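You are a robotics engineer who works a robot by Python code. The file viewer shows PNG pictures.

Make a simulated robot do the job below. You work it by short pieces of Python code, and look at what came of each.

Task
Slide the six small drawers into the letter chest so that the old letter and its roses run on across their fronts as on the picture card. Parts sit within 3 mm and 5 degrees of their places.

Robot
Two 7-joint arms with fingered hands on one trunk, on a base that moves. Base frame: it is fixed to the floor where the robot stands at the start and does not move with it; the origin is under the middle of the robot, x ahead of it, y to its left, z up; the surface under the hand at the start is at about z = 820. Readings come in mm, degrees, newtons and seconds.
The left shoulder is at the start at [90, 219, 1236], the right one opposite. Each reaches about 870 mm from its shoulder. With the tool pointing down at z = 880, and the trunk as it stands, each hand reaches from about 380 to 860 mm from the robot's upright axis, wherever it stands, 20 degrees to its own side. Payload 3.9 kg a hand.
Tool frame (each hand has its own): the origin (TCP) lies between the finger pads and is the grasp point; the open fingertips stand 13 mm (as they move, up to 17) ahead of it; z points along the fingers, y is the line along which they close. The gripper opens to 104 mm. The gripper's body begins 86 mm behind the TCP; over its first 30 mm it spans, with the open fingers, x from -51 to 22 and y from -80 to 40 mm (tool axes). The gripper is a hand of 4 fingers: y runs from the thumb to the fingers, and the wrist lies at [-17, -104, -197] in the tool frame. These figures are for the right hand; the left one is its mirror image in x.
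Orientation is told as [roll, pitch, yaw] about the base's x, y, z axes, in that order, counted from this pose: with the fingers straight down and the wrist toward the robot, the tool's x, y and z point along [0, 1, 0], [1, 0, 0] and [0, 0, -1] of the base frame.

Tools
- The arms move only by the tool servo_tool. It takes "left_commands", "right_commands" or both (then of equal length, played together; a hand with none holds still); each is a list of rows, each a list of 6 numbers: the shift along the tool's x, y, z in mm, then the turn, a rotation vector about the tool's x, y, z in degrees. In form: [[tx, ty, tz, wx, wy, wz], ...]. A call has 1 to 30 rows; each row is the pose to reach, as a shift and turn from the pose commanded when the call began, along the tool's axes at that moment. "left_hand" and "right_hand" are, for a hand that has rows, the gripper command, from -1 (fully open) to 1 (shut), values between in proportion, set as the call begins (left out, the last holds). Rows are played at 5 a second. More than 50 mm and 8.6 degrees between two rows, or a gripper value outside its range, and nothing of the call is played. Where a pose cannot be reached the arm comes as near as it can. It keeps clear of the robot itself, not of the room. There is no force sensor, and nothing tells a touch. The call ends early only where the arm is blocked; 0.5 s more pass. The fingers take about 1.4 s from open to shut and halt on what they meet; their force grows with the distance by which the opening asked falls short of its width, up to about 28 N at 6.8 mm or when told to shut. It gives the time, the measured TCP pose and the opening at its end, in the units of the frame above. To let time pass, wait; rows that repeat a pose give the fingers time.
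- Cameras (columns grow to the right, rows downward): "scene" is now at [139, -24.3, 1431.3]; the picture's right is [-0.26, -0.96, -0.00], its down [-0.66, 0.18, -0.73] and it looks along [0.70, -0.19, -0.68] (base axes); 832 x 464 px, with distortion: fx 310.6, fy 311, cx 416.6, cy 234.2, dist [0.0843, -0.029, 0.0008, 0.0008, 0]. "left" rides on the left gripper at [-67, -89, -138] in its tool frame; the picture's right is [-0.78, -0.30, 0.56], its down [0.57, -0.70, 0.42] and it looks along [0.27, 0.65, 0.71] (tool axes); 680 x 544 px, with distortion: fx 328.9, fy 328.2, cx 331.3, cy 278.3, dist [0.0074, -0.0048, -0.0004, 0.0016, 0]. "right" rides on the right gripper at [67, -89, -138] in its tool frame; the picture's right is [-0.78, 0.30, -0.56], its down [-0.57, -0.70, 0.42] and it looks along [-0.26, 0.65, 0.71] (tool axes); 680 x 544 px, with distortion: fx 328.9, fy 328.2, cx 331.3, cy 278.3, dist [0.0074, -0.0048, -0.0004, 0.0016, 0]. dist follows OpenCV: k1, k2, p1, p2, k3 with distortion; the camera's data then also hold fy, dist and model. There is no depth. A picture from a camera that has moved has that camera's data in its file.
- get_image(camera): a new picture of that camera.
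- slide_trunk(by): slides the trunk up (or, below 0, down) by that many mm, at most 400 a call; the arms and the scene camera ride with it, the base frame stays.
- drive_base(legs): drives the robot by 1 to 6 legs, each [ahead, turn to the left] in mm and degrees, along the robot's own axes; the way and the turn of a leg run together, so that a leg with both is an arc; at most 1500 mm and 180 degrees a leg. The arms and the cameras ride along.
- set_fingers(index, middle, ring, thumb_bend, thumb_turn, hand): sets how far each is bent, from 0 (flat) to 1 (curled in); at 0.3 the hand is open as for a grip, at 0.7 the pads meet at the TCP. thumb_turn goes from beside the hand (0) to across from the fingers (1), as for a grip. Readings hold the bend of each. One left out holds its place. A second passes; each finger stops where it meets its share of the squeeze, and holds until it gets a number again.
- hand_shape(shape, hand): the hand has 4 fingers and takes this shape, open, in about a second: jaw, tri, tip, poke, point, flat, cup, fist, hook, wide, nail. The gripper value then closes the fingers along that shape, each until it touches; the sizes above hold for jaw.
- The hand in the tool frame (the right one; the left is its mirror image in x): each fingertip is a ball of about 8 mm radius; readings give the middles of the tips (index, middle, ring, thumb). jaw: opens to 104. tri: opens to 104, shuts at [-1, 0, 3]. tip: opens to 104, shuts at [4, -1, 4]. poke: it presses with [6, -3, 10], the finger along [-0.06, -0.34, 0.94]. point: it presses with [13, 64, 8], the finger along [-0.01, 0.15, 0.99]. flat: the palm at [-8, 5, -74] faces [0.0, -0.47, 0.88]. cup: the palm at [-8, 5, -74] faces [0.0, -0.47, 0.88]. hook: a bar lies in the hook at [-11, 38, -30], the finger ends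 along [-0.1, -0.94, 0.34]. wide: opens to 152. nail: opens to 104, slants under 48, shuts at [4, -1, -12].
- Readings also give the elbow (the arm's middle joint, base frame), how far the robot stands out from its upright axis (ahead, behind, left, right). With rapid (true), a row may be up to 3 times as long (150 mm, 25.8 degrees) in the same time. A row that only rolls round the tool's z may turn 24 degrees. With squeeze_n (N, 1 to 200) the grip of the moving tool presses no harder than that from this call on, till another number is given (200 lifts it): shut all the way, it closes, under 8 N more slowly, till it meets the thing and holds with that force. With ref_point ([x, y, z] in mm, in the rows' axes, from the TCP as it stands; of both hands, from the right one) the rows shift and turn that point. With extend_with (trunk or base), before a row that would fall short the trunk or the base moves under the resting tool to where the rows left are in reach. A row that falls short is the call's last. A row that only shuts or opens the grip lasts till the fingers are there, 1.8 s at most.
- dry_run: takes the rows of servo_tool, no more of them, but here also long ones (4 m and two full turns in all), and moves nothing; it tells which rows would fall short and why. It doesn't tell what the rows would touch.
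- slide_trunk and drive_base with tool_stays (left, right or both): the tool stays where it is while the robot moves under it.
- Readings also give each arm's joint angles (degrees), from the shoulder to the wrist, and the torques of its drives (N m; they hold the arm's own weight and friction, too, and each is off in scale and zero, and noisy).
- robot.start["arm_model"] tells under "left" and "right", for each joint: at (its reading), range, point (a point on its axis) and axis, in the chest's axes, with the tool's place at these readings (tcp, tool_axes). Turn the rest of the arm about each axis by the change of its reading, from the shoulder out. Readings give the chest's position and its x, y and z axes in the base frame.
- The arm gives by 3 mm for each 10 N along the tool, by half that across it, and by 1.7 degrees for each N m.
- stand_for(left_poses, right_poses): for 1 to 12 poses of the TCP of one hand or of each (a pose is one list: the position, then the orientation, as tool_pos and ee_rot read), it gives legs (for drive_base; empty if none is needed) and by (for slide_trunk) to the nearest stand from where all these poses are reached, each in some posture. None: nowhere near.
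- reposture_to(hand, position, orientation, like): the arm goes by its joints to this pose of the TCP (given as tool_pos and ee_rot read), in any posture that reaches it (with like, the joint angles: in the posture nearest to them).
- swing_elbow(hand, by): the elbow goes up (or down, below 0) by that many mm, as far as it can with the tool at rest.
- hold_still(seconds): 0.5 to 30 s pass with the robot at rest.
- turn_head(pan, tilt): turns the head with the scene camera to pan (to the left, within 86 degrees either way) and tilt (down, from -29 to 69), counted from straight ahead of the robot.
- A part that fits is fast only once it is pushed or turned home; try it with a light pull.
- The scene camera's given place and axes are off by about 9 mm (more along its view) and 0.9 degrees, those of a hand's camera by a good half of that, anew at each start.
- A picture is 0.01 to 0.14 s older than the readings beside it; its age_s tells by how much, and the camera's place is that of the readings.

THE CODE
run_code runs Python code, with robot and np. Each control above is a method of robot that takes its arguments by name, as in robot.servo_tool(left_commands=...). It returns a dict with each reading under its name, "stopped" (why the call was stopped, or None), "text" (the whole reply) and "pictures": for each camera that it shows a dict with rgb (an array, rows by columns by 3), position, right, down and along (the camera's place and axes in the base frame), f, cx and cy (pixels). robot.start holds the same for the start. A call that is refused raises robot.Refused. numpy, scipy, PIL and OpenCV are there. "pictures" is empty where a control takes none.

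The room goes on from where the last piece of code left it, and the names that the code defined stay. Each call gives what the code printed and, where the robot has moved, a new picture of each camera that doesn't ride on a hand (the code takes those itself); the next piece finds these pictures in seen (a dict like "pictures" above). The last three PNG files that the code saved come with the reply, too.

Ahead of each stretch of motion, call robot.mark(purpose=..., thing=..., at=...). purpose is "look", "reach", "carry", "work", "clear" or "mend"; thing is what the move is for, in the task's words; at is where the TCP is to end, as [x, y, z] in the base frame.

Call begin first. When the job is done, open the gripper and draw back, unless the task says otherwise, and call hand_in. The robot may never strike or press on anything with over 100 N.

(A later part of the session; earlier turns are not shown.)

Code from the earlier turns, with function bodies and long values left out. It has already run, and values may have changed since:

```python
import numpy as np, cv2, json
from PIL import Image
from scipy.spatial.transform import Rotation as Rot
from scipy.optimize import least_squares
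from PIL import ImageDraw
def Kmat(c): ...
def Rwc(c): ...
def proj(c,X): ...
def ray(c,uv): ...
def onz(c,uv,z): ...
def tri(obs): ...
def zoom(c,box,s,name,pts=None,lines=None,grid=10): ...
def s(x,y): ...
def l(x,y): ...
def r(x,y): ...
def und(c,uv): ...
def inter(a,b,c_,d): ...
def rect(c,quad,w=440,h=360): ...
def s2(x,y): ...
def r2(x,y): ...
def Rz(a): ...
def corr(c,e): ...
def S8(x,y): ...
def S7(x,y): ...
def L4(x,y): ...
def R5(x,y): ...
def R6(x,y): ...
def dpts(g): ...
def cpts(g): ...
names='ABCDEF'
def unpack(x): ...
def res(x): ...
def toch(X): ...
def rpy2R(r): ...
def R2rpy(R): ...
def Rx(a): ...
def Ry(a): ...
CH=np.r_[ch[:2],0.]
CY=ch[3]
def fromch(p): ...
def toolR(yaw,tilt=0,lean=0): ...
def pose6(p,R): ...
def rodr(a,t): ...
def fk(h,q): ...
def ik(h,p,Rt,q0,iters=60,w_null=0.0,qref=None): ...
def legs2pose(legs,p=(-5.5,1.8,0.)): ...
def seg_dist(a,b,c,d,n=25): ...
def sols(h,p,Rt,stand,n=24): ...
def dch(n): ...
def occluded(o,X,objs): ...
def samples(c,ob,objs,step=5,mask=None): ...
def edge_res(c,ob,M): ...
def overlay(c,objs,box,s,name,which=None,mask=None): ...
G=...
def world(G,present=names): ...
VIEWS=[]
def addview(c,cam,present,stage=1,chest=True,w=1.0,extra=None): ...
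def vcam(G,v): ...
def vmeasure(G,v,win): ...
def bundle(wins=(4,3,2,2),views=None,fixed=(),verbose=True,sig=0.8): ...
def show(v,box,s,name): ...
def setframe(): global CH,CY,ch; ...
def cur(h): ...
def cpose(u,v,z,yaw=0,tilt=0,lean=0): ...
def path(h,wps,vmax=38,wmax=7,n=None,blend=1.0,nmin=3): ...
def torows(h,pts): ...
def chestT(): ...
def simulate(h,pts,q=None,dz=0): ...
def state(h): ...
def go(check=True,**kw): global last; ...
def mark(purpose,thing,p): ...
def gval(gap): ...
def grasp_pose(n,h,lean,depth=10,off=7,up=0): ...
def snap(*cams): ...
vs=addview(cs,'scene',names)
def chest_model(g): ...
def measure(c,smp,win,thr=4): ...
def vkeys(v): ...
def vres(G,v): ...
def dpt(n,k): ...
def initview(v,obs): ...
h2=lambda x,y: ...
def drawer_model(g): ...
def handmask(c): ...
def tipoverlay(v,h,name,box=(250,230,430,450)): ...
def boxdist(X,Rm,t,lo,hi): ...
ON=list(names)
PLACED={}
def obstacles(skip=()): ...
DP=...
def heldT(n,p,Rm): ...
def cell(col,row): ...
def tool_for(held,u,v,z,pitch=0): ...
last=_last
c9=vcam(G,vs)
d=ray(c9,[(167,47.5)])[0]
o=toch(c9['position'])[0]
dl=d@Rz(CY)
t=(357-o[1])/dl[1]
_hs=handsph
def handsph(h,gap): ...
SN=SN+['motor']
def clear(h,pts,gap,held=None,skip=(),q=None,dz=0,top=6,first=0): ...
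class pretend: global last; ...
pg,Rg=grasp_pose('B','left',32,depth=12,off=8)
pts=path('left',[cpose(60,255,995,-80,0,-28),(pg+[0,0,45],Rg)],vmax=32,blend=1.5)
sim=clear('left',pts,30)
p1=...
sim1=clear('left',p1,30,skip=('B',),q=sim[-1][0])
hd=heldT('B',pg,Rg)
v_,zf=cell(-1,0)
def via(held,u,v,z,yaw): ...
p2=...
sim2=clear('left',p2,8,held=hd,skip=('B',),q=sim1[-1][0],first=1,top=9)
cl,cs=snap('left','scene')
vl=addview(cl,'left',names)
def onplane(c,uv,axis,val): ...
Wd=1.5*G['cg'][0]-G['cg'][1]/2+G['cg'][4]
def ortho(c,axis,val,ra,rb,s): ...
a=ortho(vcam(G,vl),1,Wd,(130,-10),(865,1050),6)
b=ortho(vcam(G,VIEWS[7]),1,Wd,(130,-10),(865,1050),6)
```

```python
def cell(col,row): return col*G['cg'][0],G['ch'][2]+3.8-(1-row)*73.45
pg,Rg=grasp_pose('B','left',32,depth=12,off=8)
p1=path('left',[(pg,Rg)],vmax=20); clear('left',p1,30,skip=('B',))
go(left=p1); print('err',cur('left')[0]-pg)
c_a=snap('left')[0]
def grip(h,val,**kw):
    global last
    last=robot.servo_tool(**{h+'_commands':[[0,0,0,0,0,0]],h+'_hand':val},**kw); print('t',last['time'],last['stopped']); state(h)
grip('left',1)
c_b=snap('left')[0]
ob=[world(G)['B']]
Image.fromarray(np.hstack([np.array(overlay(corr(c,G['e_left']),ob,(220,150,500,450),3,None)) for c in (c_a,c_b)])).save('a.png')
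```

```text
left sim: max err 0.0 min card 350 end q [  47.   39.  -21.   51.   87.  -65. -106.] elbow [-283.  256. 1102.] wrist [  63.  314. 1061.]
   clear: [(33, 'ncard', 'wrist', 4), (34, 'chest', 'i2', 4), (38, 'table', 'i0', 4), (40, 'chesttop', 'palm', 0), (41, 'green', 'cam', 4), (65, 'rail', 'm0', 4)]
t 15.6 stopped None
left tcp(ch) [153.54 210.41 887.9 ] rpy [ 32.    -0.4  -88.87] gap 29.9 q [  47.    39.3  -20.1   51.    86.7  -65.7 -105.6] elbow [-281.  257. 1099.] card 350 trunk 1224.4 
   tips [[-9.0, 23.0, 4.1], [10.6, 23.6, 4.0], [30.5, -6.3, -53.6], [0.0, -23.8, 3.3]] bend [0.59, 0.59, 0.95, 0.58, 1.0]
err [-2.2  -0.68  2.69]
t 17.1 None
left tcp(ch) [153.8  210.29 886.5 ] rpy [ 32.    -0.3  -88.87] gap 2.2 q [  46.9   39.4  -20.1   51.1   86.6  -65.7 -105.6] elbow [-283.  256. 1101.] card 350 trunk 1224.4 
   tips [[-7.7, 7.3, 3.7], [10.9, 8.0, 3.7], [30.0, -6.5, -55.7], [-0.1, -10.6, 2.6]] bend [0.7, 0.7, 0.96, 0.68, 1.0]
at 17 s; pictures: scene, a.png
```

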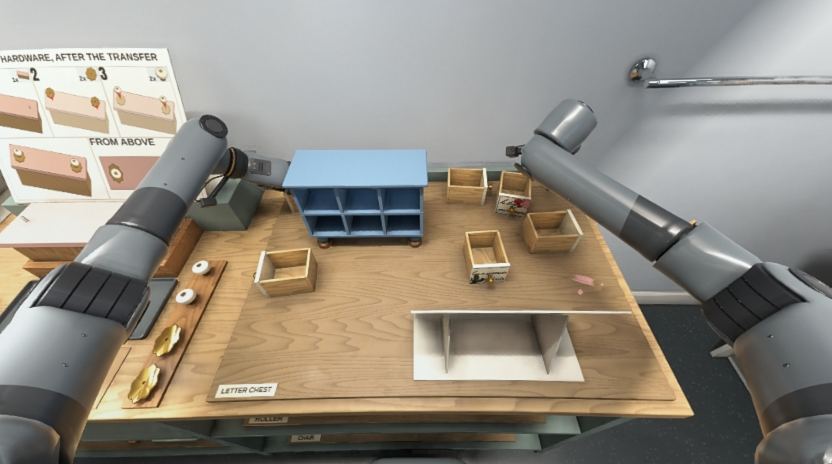

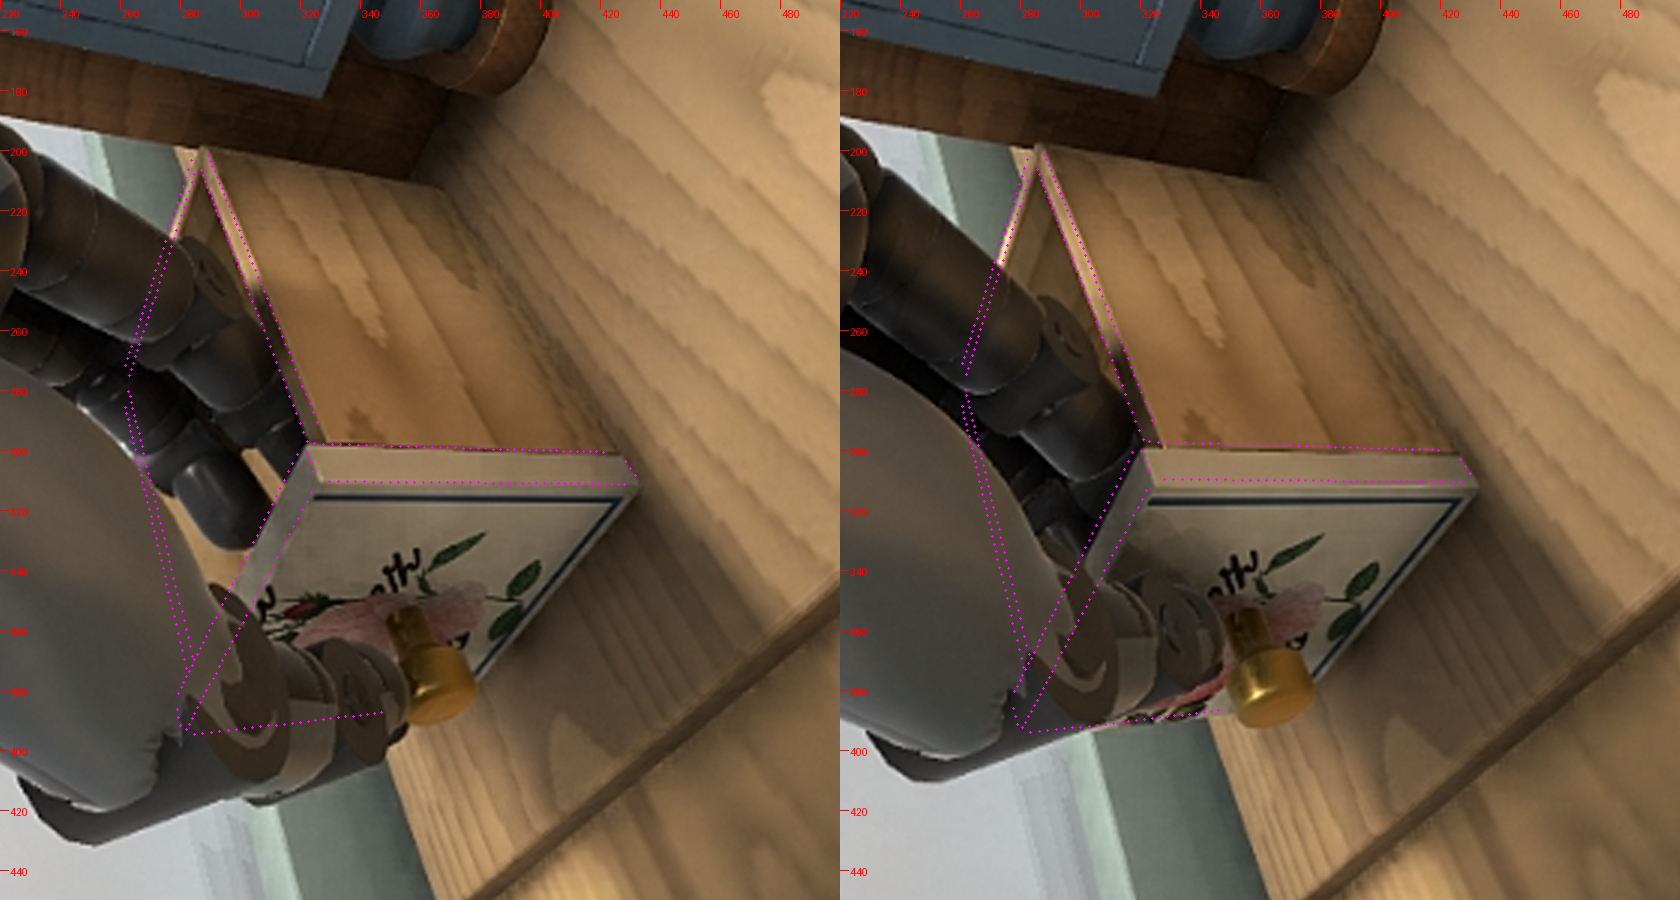

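```python
p,Rm=cur('left'); hd=heldT('B',p,Rm); v_,zf=cell(-1,0); ON.remove('B')
mark('carry','the bottom right drawer (pink rose)',tool_for(hd,-58,v_,zf+2)[0])
p2=path('left',[via(hd,168,222,890,-89),via(hd,165,238,1068,-85)],blend=1.0)
clear('left',p2,8,held=hd,first=1)
go(left=p2)
cl,cs=snap('left','scene')
def fit_held(h,c,hd,wins=(10,7,5,3,2,2),mask=None,extra=(),prior=(4,4,4,5,5,5)):
    """pose of the held drawer in the tool frame from the hand camera"""
    p,Rm=cur(h); cc=corr(c,G['e_'+h]); cc['f32']=c['rgb'].astype(np.float32); dm=drawer_model(G['dg']); mask=handmask(c) if mask is None else mask
    piv=np.array([4,0,52.])
    def ob(x):
        Rd=hd[0]@Rot.from_rotvec(np.radians(x[3:])).as_matrix(); t=hd[1]+hd[0]@(piv+x[:3])-Rd@piv
        return (Rm@Rd,p+Rm@t,*dm),(Rd,t)
    x=np.zeros(6); views=[(cc,mask,G['b_'+h][0])]+list(extra)
    for win in wins:
        o=ob(x)[0]; Ms=[measure(c_,samples(c_,o,[o],step=4,mask=m_),win if i==0 else min(win,4)) for i,(c_,m_,b_) in enumerate(views)]
        def f(x):
            o=ob(x)[0]
            return np.r_[np.concatenate([(edge_res(c_,o,M)-b_*M[:,7])*np.sqrt(M[:,6]) for (c_,m_,b_),M in zip(views,Ms) if len(M)]),x/np.array(prior)*0.6]
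        s_=least_squares(f,x,loss='cauchy',f_scale=0.3*win); x=s_.x
    sd=np.sqrt(np.diag(np.linalg.inv(s_.jac.T@s_.jac)))*0.8
    o,hd2=ob(x); print('held change',x,'+-',sd,'n',[len(M) for M in Ms],'med',np.median(np.abs(s_.fun)).round(2))
    print('  drawer(ch) front-bottom',toch(o[1])[0],'roll,pitch,yaw',Rot.from_matrix(Rz(-CY)@o[0]).as_euler('xyz',degrees=True))
    return hd2,o,cc,mask
hd2,o,cc,m=fit_held('left',cl,hd)
overlay(cc,[o],(200,130,520,450),4,'a.png',mask=m)
```

```text
left sim: max err 0.0 min card 352 end q [ 59.  52. -17.  64.  87. -80. -84.] elbow [-274.  291. 1184.] wrist [  58.  329. 1298.]
   clear: [(18, 'chest', 'DRAWER', 1), (24, 'chesttop', 'DRAWER', 4), (32, 'rail', 'DRAWER', 1), (34, 'table', 'DRAWER', 1), (39, 'chesttop', 'i3', 3), (41, 'chest', 'i3', 1)]
t 19.4 stopped None
left tcp(ch) [ 155.63  230.92 1124.1 ] rpy [ 32.1   -0.4  -85.47] gap 0.2 q [ 59.6  51.5 -17.   63.3  87.2 -80.7 -84.1] elbow [-272.  288. 1185.] card 375 trunk 1222.7 
   tips [[-6.9, 6.8, 4.4], [10.9, 8.0, 3.7], [30.0, -5.5, -64.0], [0.4, -11.6, 2.3]] bend [0.69, 0.7, 1.0, 0.68, 1.0]
held change [ 0.75 -0.39 -3.43  0.02  4.43  2.65] +- [0.4  0.49 0.57 0.33 0.3  0.23] n [107] med 0.2
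  drawer(ch) front-bottom [ 163.89  240.21 1066.28] roll,pitch,yaw [  0.22   4.33 -82.55]
at 19 s; pictures: scene, a.png
```

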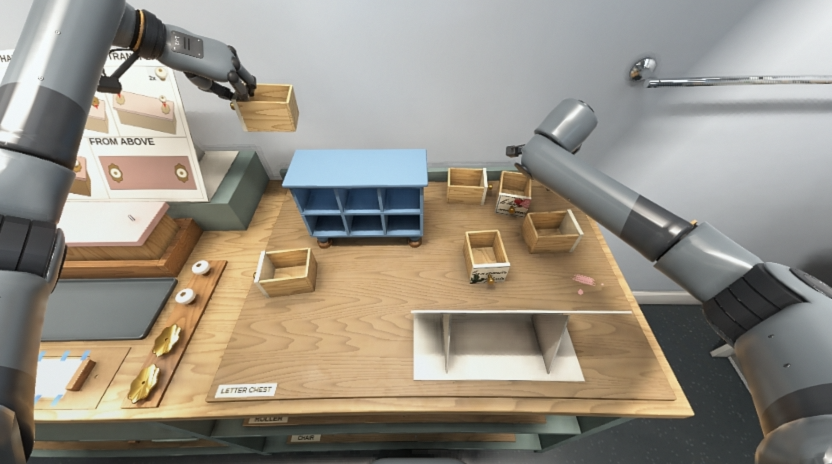

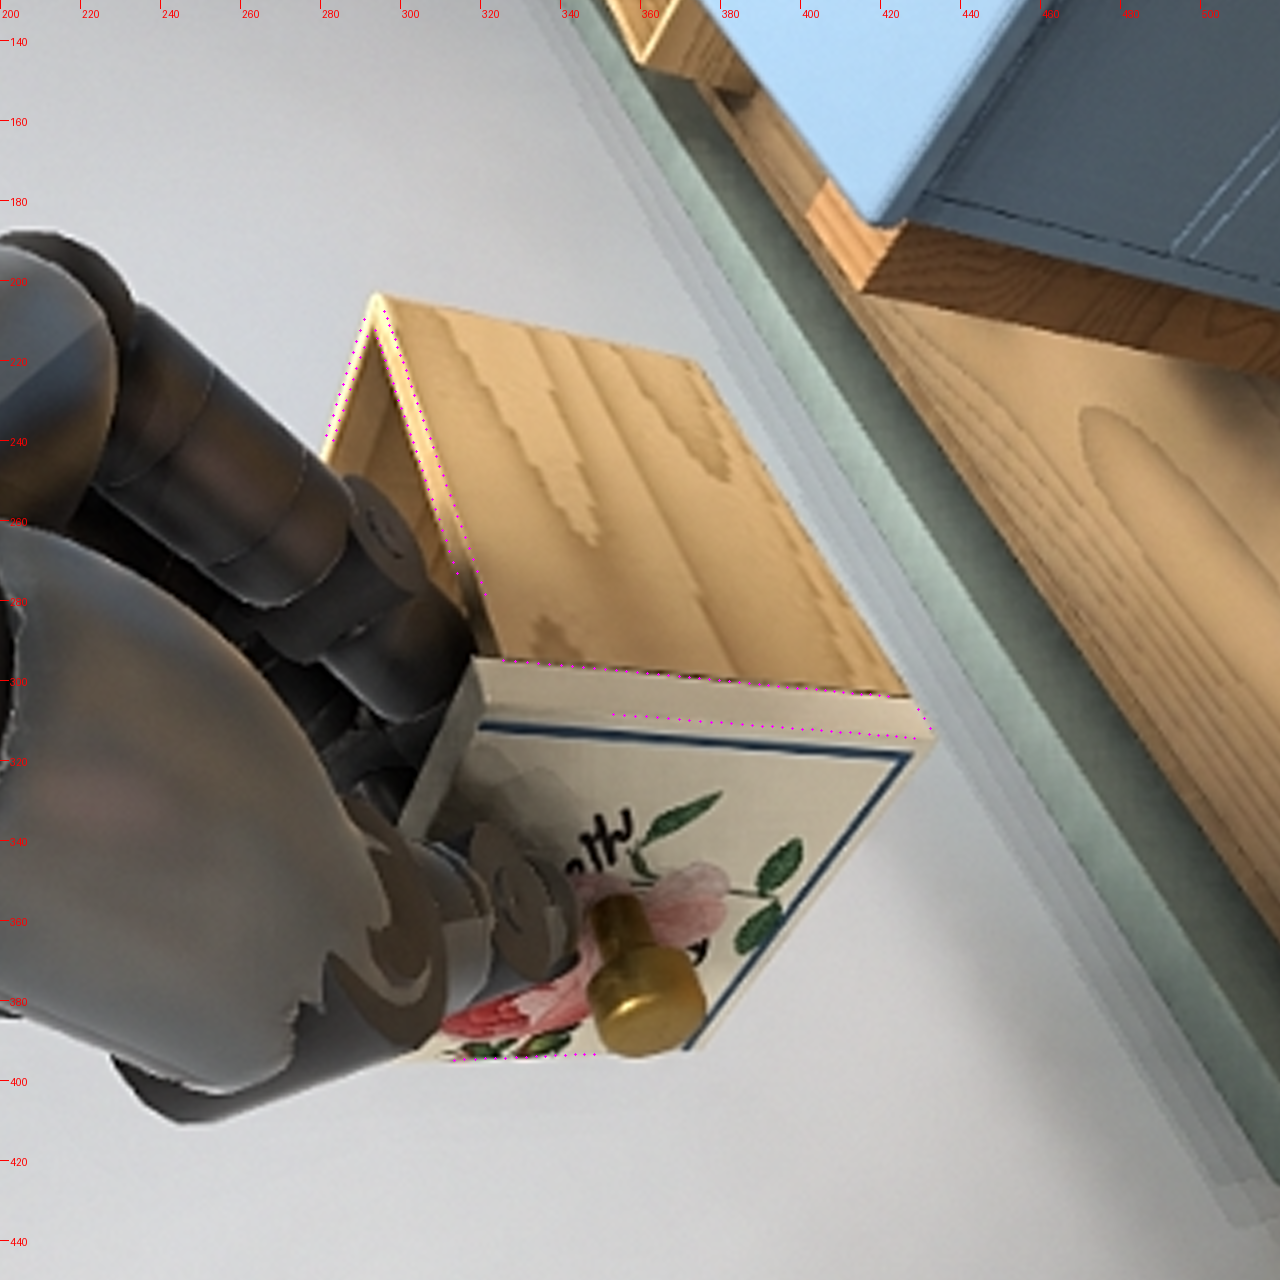

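```python
_dm2=drawer_model
def drawer_model_full(g):
    w,h,t,bw,bh,Ln,wt=g[:7]; a=w/2; b=bw/2
    boxes,E=_dm2(g)
    return boxes,E+[((t+2,b,0),(Ln-6,b,0),None),((t+2,-b,0),(Ln-6,-b,0),None),((0,-a,0),(0,a,0),None)]
def fit_held(h,c,hd,wins=(8,6,4,3,2,2),mask=None,extra=(),prior=(4,4,4,5,5,5),occ=()):
    p,Rm=cur(h); cc=corr(c,G['e_'+h]); cc['f32']=c['rgb'].astype(np.float32); dm=drawer_model_full(G['dg']); mask=handmask(c) if mask is None else mask
    piv=np.array([4,0,52.])
    def ob(x):
        Rd=hd[0]@Rot.from_rotvec(np.radians(x[3:])).as_matrix(); t=hd[1]+hd[0]@(piv+x[:3])-Rd@piv
        return (Rm@Rd,p+Rm@t,*dm),(Rd,t)
    x=np.zeros(6); views=[(cc,mask,G['b_'+h][0])]+list(extra)
    for win in wins:
        o=ob(x)[0]; Ms=[measure(c_,samples(c_,o,[o]+list(occ),step=4,mask=m_),win if i==0 else min(win,4)) for i,(c_,m_,b_) in enumerate(views)]
        def f(x):
            o=ob(x)[0]
            return np.r_[np.concatenate([(edge_res(c_,o,M)-b_*M[:,7])*np.sqrt(M[:,6]) for (c_,m_,b_),M in zip(views,Ms) if len(M)]),x/np.array(prior)*0.6]
        s_=least_squares(f,x,loss='cauchy',f_scale=0.3*win); x=s_.x
    sd=np.sqrt(np.diag(np.linalg.inv(s_.jac.T@s_.jac)))*0.8
    o,hd2=ob(x); print('held change',x,'+-',sd,'n',[len(M) for M in Ms],'med',np.median(np.abs(s_.fun)).round(2))
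    print('  drawer(ch) front-bottom',toch(o[1])[0],'rear-bottom',toch(o[1]+o[0]@[100,0,0])[0],'roll,pitch,yaw',Rot.from_matrix(Rz(-CY)@o[0]).as_euler('xyz',degrees=True))
    return hd2,o,cc,mask
def scenev(cs):
    c=corr(cs,G['e_scene']); c['f32']=cs['rgb'].astype(np.float32); return (c,handmask(cs),G['b_scene'][0])
hd3,o,cc,m=fit_held('left',cl,hd2,wins=(4,3,2,2))
hd3,o,cc,m=fit_held('left',cl,hd2,wins=(4,3,2,2),extra=[scenev(cs)])
overlay(cc,[o],(250,180,450,410),5,'a.png',mask=m); overlay(scenev(cs)[0],[o],(210,60,320,150),10,'b.png')
for t in last['left_fingertips']: print('tip in drawer frame',(np.array(t)-hd3[1])@hd3[0])
```

```text
held change [ 2.31  1.51 -0.98 -0.95 -0.07 -1.24] +- [0.35 0.36 0.54 0.24 0.29 0.16] n [147] med 0.32
  drawer(ch) front-bottom [ 164.92  238.03 1065.13] rear-bottom [ 175.7   138.89 1057.71] roll,pitch,yaw [ -0.83   4.25 -83.79]
held change [-0.64 -0.76  0.93 -0.31  0.41 -0.32] +- [0.19 0.23 0.35 0.18 0.22 0.13] n [150, 55] med 0.19
  drawer(ch) front-bottom [ 162.76  241.01 1067.31] rear-bottom [ 175.13  142.12 1059.05] roll,pitch,yaw [ -0.12   4.74 -82.87]
tip in drawer frame [ 11.67 -12.25  50.55]
tip in drawer frame [12.63  2.37 60.76]
tip in drawer frame [ -7.74 -16.91 126.66]
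tip in drawer frame [-6.91 -6.36 54.57]
at 19 s; pictures: a.png, b.png
```

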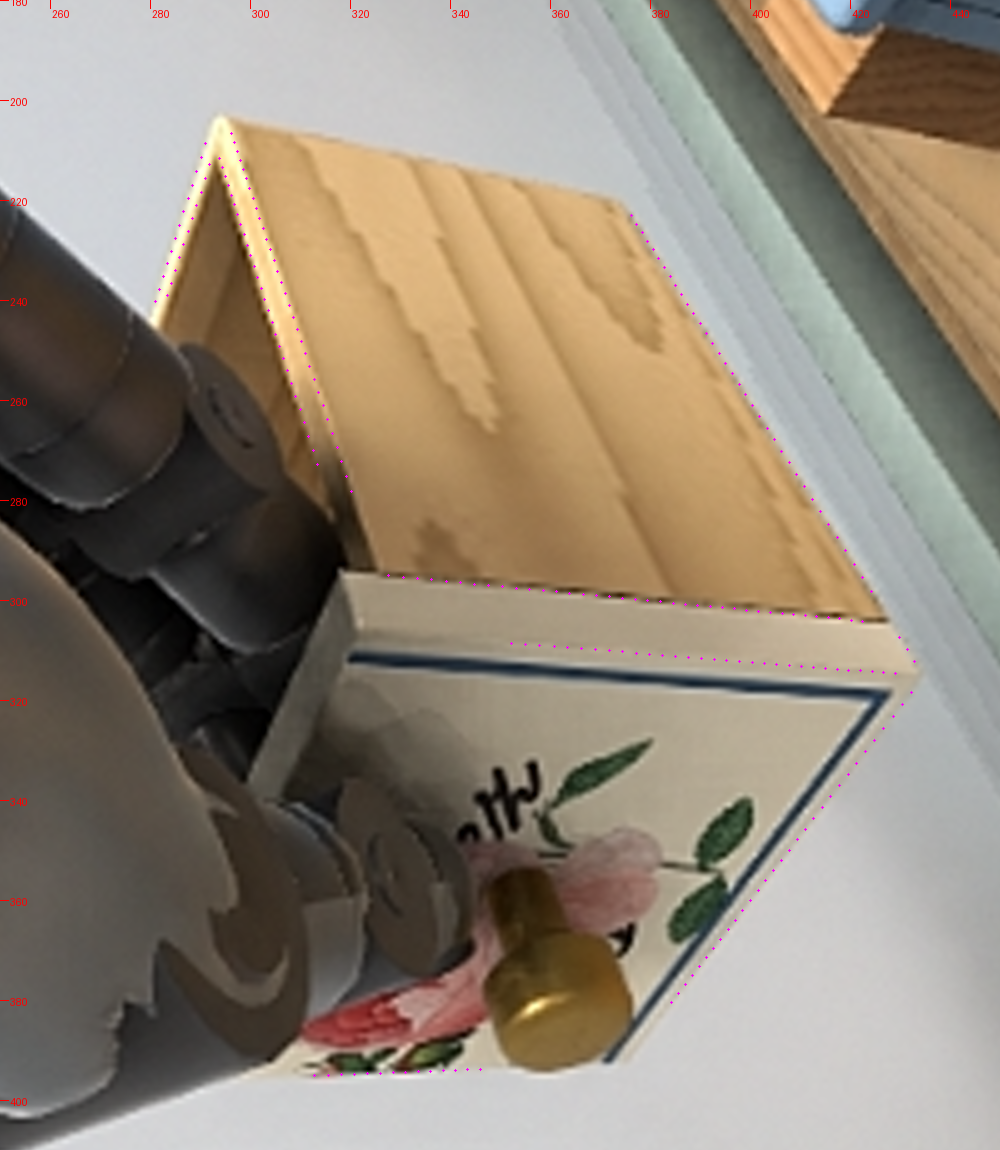

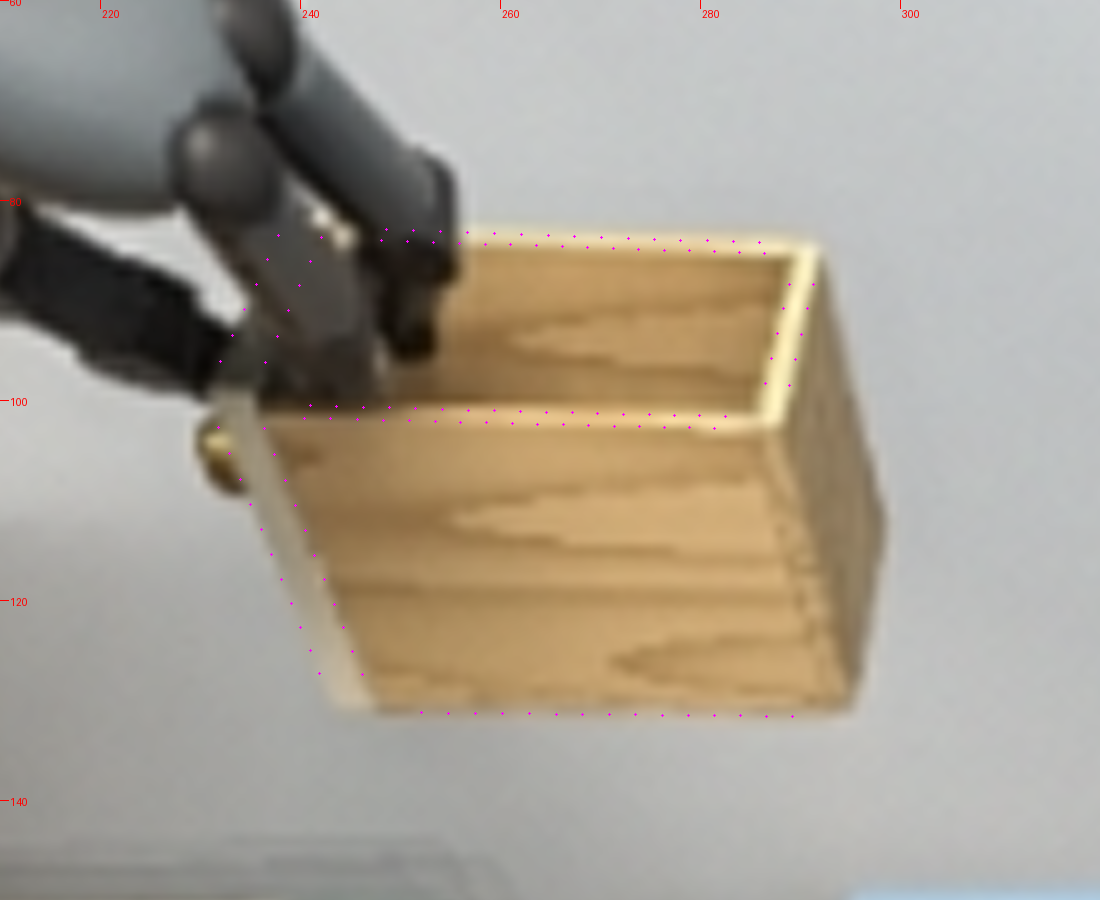

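```python
dg0=G['dg'].copy(); zt0=G['zt'].copy()
for dh in (0,-0.8,-1.6):
    G['dg']=dg0+[0,dh,0,0,dh,0,0]; print(dh)
    a_=fit_held('left',cl,hd3,wins=(3,2,2)); b_=fit_held('left',cl,hd3,wins=(3,2,2),extra=[scenev(cs)])
G['dg']=dg0+[0,-1,0,0,-1,0,0]; G['zt']=zt0+1
hd,o,cc,m=fit_held('left',cl,hd3,wins=(3,2,2),extra=[scenev(cs)])
p2=path('left',[via(hd,-40,90,1078,-40),via(hd,-138,-50,1062,0),via(hd,-126,-80,950,0),via(hd,-117,v_,zf+3,0)],blend=1.2)
print(len(p2)); sim2=clear('left',p2,8,held=hd,top=8)
print(robot.dry_run(left_commands=torows('left',p2))['text'])
```

```text
0
held change [ 2.99  2.32 -1.82 -0.68 -0.43 -0.95] +- [0.32 0.34 0.5  0.24 0.27 0.15] n [148] med 0.3
  drawer(ch) front-bottom [ 164.9   238.05 1065.19] rear-bottom [ 175.64  138.91 1057.68] roll,pitch,yaw [ -0.87   4.31 -83.82]
held change [-0.01 -0.01 -0.   -0.    0.    0.01] +- [0.19 0.23 0.34 0.18 0.22 0.13] n [150, 55] med 0.19
  drawer(ch) front-bottom [ 162.75  241.03 1067.31] rear-bottom [ 175.14  142.14 1059.04] roll,pitch,yaw [ -0.12   4.75 -82.86]
-0.8
held change [ 1.96  1.42 -0.4  -0.83 -0.22 -0.86] +- [0.33 0.34 0.49 0.24 0.26 0.16] n [148] med 0.31
  drawer(ch) front-bottom [ 163.74  239.   1066.73] rear-bottom [ 174.62  139.91 1058.86] roll,pitch,yaw [ -1.02   4.51 -83.74]
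held change [-0.04 -0.11  0.67 -0.35 -0.04 -0.2 ] +- [0.23 0.24 0.36 0.2  0.22 0.16] n [150, 54] med 0.31
  drawer(ch) front-bottom [ 162.36  240.9  1067.98] rear-bottom [ 174.38  141.97 1059.8 ] roll,pitch,yaw [ -0.49   4.7  -83.07]
-1.6
held change [ 1.07  0.66  0.83 -1.04 -0.09 -0.82] +- [0.29 0.32 0.46 0.24 0.25 0.16] n [150] med 0.27
  drawer(ch) front-bottom [ 162.69  239.77 1068.05] rear-bottom [ 173.64  140.71 1059.96] roll,pitch,yaw [ -1.23   4.64 -83.69]
held change [ 0.54  0.13  1.41 -0.74 -0.01 -0.73] +- [0.28 0.28 0.39 0.24 0.26 0.17] n [150, 54] med 0.4
  drawer(ch) front-bottom [ 162.36  240.3  1068.68] rear-bottom [ 173.46  141.25 1060.45] roll,pitch,yaw [ -0.92   4.72 -83.61]
held change [-0.06 -0.13  0.79 -0.46 -0.09 -0.25] +- [0.25 0.24 0.37 0.21 0.23 0.17] n [151, 54] med 0.32
  drawer(ch) front-bottom [ 162.24  240.85 1068.09] rear-bottom [ 174.18  141.9  1059.98] roll,pitch,yaw [ -0.6    4.65 -83.12]
19
left sim: max err 0.0 min card 85 end q [  88.   30. -102.  119.   45. -106.  100.] elbow [-208.  147. 1235.] wrist [-236. -180. 1108.]
   clear: [(7, 'card', 'cam', 18), (17, 'chest', 'DRAWER', 18), (19, 'cardback', 'cam', 18), (25, 'chesttop', 'DRAWER', 1), (54, 'table', 'DRAWER', 18), (58, 'wall', 'DRAWER', 0), (61, 'card', 'DRAWER', 18), (68, 'chesttop', 'm2', 16)]
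every row is in reach
left fingertips at the last pose, as now bent (base frame): [[565.0, -178.0, 934.0], [571.0, -165.0, 944.0], [545.0, -177.0, 1010.0], [549.0, -167.0, 938.0]]
at 19 s; pictures: scene
```

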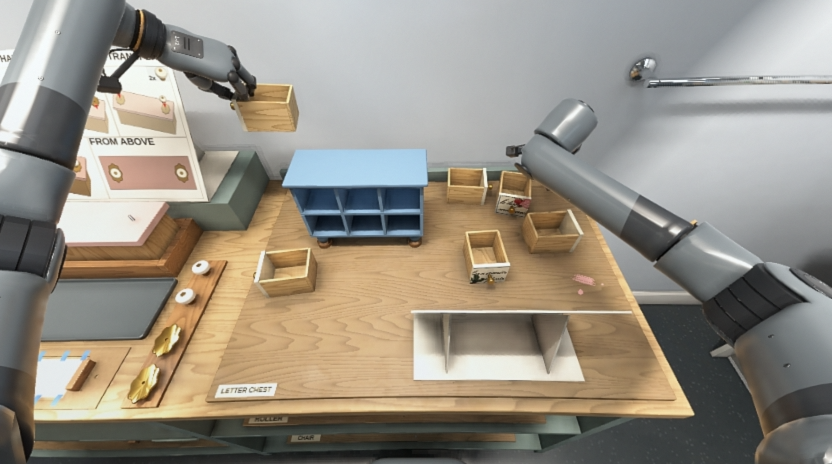

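```python
G['dg']=dg0.copy(); G['zt']=zt0.copy()
def drawer_model_full(g):
    w,h,t,bw,bh,Ln,wt=g[:7]; a=w/2; b=bw/2
    boxes,E=_dm2(g)
    return boxes,E+[((t+2,b,0),(Ln-6,b,0),None),((t+2,-b,0),(Ln-6,-b,0),None)]
hd,o,cc,m=fit_held('left',cl,hd3,wins=(3,2,2),extra=[scenev(cs)])
p2=path('left',[via(hd,-40,90,1080,-40),via(hd,-138,-50,1066,0),via(hd,-121,-82,965,0),via(hd,-111,v_,zf+3,0)],blend=1.0)
p2=p2+[p2[-1]]
print(len(p2)); sim2=clear('left',p2,8,held=hd,top=8)
go(left=p2); print('err',(cur('left')[0]-p2[-1][0])@Rz(CY))
cl,cs=snap('left','scene')
hd,o,cc,m=fit_held('left',cl,hd,wins=(6,4,3,2,2))
W_=world(G,ON)
overlay(cc,[o,W_['ch']],(0,0,680,544),2,'a.png',mask=m); overlay(scenev(cs)[0],[o,W_['ch']],(280,130,500,330),6,'b.png')
```

```text
held change [-0.04 -0.01 -0.02  0.   -0.01  0.02] +- [0.22 0.23 0.35 0.19 0.22 0.15] n [131, 54] med 0.19
  drawer(ch) front-bottom [ 162.74  241.04 1067.29] rear-bottom [ 175.15  142.16 1059.04] roll,pitch,yaw [ -0.11   4.73 -82.85]
21
left sim: max err 0.0 min card 88 end q [  89.   30. -102.  119.   45. -104.  100.] elbow [-208.  147. 1240.] wrist [-230. -178. 1109.]
   clear: [(11, 'chest', 'DRAWER', 19), (13, 'card', 'cam', 20), (19, 'chesttop', 'DRAWER', 15), (24, 'cardback', 'cam', 20), (55, 'table', 'DRAWER', 19), (57, 'wall', 'DRAWER', 0), (62, 'chesttop', 'm2', 17), (64, 'chest', 'm2', 20)]
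t 23.8 stopped None
left tcp(ch) [-104.8   -94.15  941.6 ] rpy [32.6  -5.   -2.27] gap 0.3 q [  96.9   27.9 -108.9  118.1   51.4  -98.1  105. ] elbow [-207.  125. 1278.] card 86 trunk 1226.3 
   tips [[-6.1, 6.4, 3.8], [10.6, 7.1, 4.8], [30.6, -3.7, -63.6], [0.7, -10.9, 2.7]] bend [0.7, 0.7, 1.0, 0.68, 1.0]
err [ 1.77 -1.88 -2.89]
held change [ 1.17 -0.48  0.18 -0.12 -1.11  1.25] +- [0.29 0.3  0.38 0.19 0.2  0.15] n [126] med 0.19
  drawer(ch) front-bottom [-107.22  -86.23  884.39] rear-bottom [ -7.28 -83.36 886.13] roll,pitch,yaw [ 0.05 -1.    1.64]
at 24 s; pictures: scene, a.png, b.png
```

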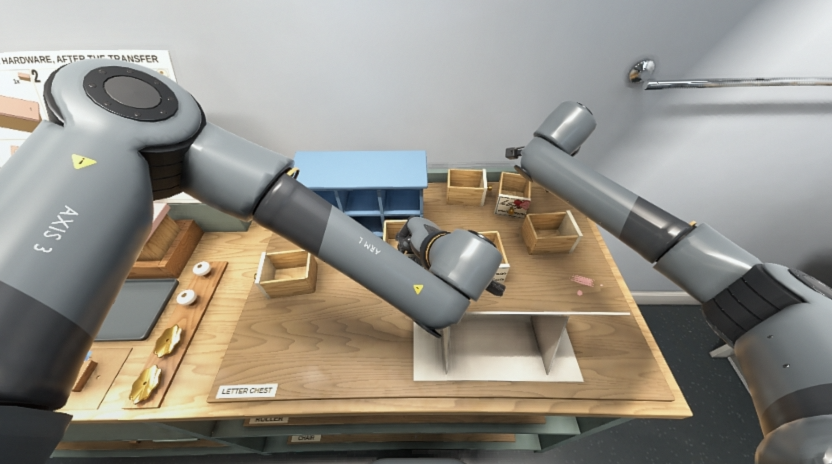

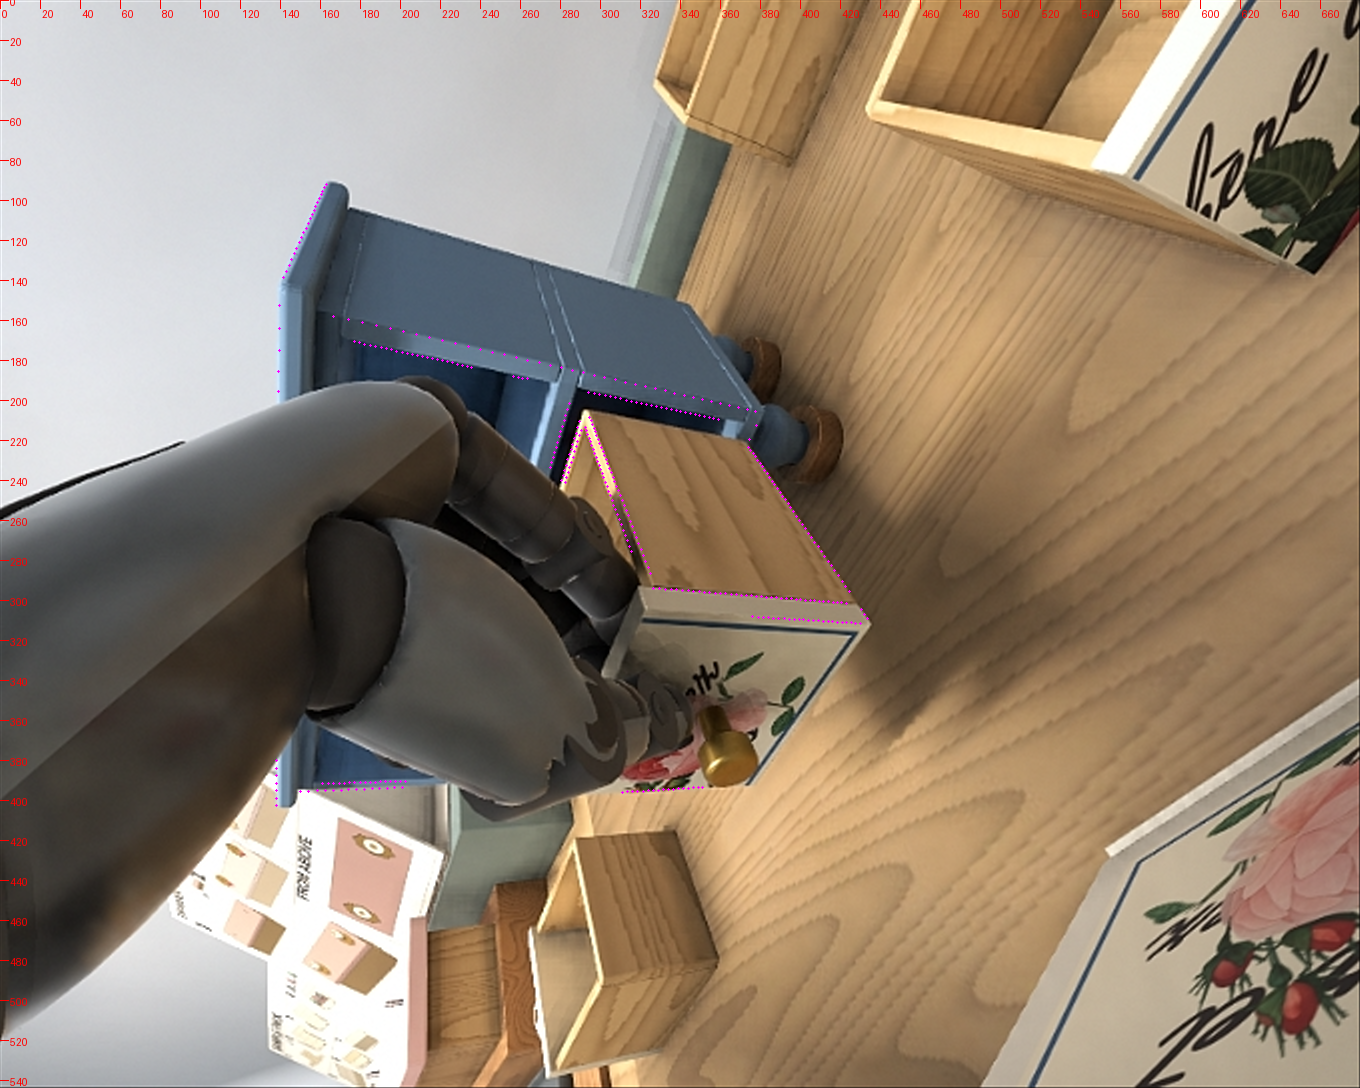

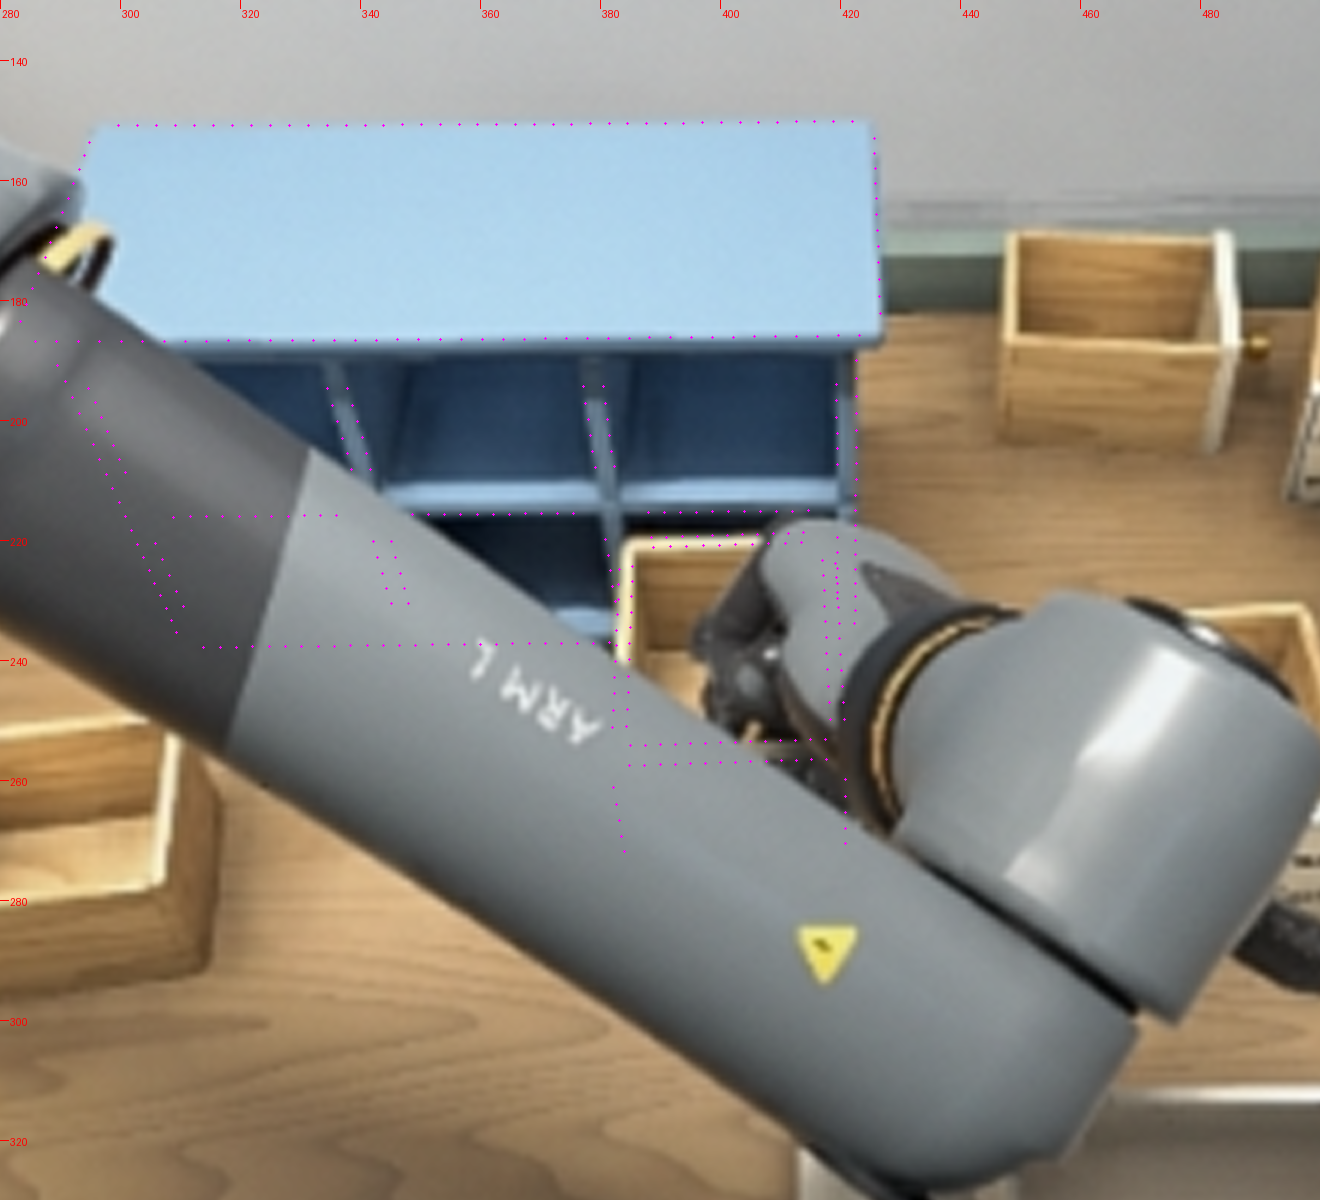

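```python
def armmask(c):
    im=cv2.GaussianBlur(c['rgb'],(0,0),0.8).astype(int); mx=im.max(2); mn=im.min(2); r__,b_=im[...,0],im[...,2]
    m=(((mx-mn<0.17*mx+4)&(mx<200))|((mx<70)&(b_-r__<0.22*b_+2))).astype(np.uint8)
    m=cv2.morphologyEx(m,cv2.MORPH_OPEN,np.ones((5,5),np.uint8))
    return cv2.dilate(m,np.ones((5,5),np.uint8))>0
def joint_fit(h,ch_,cs_,hd,wins=(3,2,2),prior=(2,2,2,3,3,3),use_scene=True,extra_occ=()):
    """held drawer + small pose errors of both pictures, against the fixed chest and loose drawers"""
    p,Rm=cur(h); dm=drawer_model_full(G['dg']); piv=np.array([4,0,52.]); W_=world(G,ON)
    V=[(ch_,h,handmask(ch_))]+([(cs_,'scene',armmask(cs_))] if use_scene else [])
    for c,_,_ in V: c['f32']=c['rgb'].astype(np.float32)
    def ob(x):
        Rd=hd[0]@Rot.from_rotvec(np.radians(x[3:6])).as_matrix(); t=hd[1]+hd[0]@(piv+x[:3])-Rd@piv
        return (Rm@Rd,p+Rm@t,*dm),(Rd,t)
    cam=lambda x,i: corr(V[i][0],G['e_'+V[i][1]]+x[6+6*i:12+6*i])
    x=np.zeros(6+6*len(V)); pr=np.r_[prior,[.8,.8,.8,.12,.12,.12]*len(V)]
    occ=placed_objs()+list(extra_occ)
    for win in wins:
        o=ob(x)[0]; Ms=[]
        for i in range(len(V)):
            c_=cam(x,i)
            for k,ob_ in [('held',o)]+list(W_.items()):
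                M=measure(c_,samples(c_,ob_,[o]+list(W_.values())+occ,step=4,mask=V[i][2]),win)
                if len(M)>2: Ms.append((i,k,M))
        def f(x):
            o=ob(x)[0]; cs2=[cam(x,i) for i in range(len(V))]
            return np.r_[np.concatenate([(edge_res(cs2[i],o if k=='held' else W_[k],M)-G['b_'+V[i][1]][0]*M[:,7])*np.sqrt(M[:,6])*(1 if k in('held','ch') else .4) for i,k,M in Ms]),x/pr*0.6]
        s_=least_squares(f,x,loss='cauchy',f_scale=max(0.5,0.25*win)); x=s_.x
    o,hd2=ob(x); print('held change',x[:6],'cam',x[6:],{(i,k):len(M) for i,k,M in Ms},'med',np.median(np.abs(s_.fun)).round(2))
    print('  drawer(ch) front-bottom',toch(o[1])[0],'rear-bottom',toch(o[1]+o[0]@[100,0,0])[0],'roll,pitch,yaw',Rot.from_matrix(Rz(-CY)@o[0]).as_euler('xyz',degrees=True))
    return hd2,o,[cam(x,i) for i in range(len(V))],[v[2] for v in V]
def placed_objs():
    dm=drawer_model(G['dg']); return [(Rz(CY),fromch([0,v,zf]),*dm) for n,(v,zf) in PLACED.items()]
print('cell',v_,zf)
joint_fit('left',cl,cs,hd,use_scene=False)
hd,o,cams,ms=joint_fit('left',cl,cs,hd)
overlay(cams[0],[o,W_['ch']],(260,160,400,300),9,'a.png',mask=ms[0]); 
im=overlay(cams[1],[o,W_['ch']],(360,190,520,340),8,None,mask=ms[1])
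oo,Rc=chestT(); _,_,Wq,Aq=fk('left',np.array(last['left_joint angles'])); Wq=Wq@Rc.T+oo; Aq=Aq@Rc.T
d=ImageDraw.Draw(im)
for X,col in ((Wq[5],'red'),(Wq[5]+62*Aq[5],'green'),(Wq[5]-62*Aq[5],'blue')):
    uv=(proj(cams[1],X)[0]-[360,190])*8; rr=45*310/((X-cams[1]['position'])@cams[1]['along'])*8; d.ellipse([uv[0]-rr,uv[1]-rr,uv[0]+rr,uv[1]+rr],outline=col); print(col,toch(X))
im.save('b.png')
```

```text
cell -83.83273904688672 884.1353231016011
held change [-1.62  0.14  1.27  0.05  0.12 -0.05] cam [-0.93  1.01 -1.63 -0.01  0.07  0.13] {(0, 'held'): 127, (0, 'ch'): 123, (0, 'A'): 129, (0, 'C'): 154, (0, 'D'): 54} med 0.12
  drawer(ch) front-bottom [-108.98  -86.09  885.63] rear-bottom [ -9.03 -83.32 887.17] roll,pitch,yaw [ 0.09 -0.88  1.59]
held change [-1.68  0.07  1.34  0.07  0.13 -0.06] cam [-0.92  1.01 -1.63 -0.01  0.07  0.13  0.01 -0.02 -0.28  0.    0.01 -0.01] {(0, 'held'): 126, (0, 'ch'): 123, (0, 'A'): 129, (0, 'C'): 154, (0, 'D'): 54, (1, 'held'): 14, (1, 'ch'): 65, (1, 'A'): 63, (1, 'C'): 24, (1, 'D'): 26, (1, 'E'): 21, (1, 'F'): 60} med 0.09
  drawer(ch) front-bottom [-109.04  -86.14  885.71] rear-bottom [ -9.09 -83.39 887.22] roll,pitch,yaw [ 0.11 -0.87  1.58]
red [[-227.46 -180.26 1106.15]]
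green [[-271.87 -145.42 1080.49]]
blue [[-183.05 -215.09 1131.82]]
at 24 s; pictures: a.png, b.png
```

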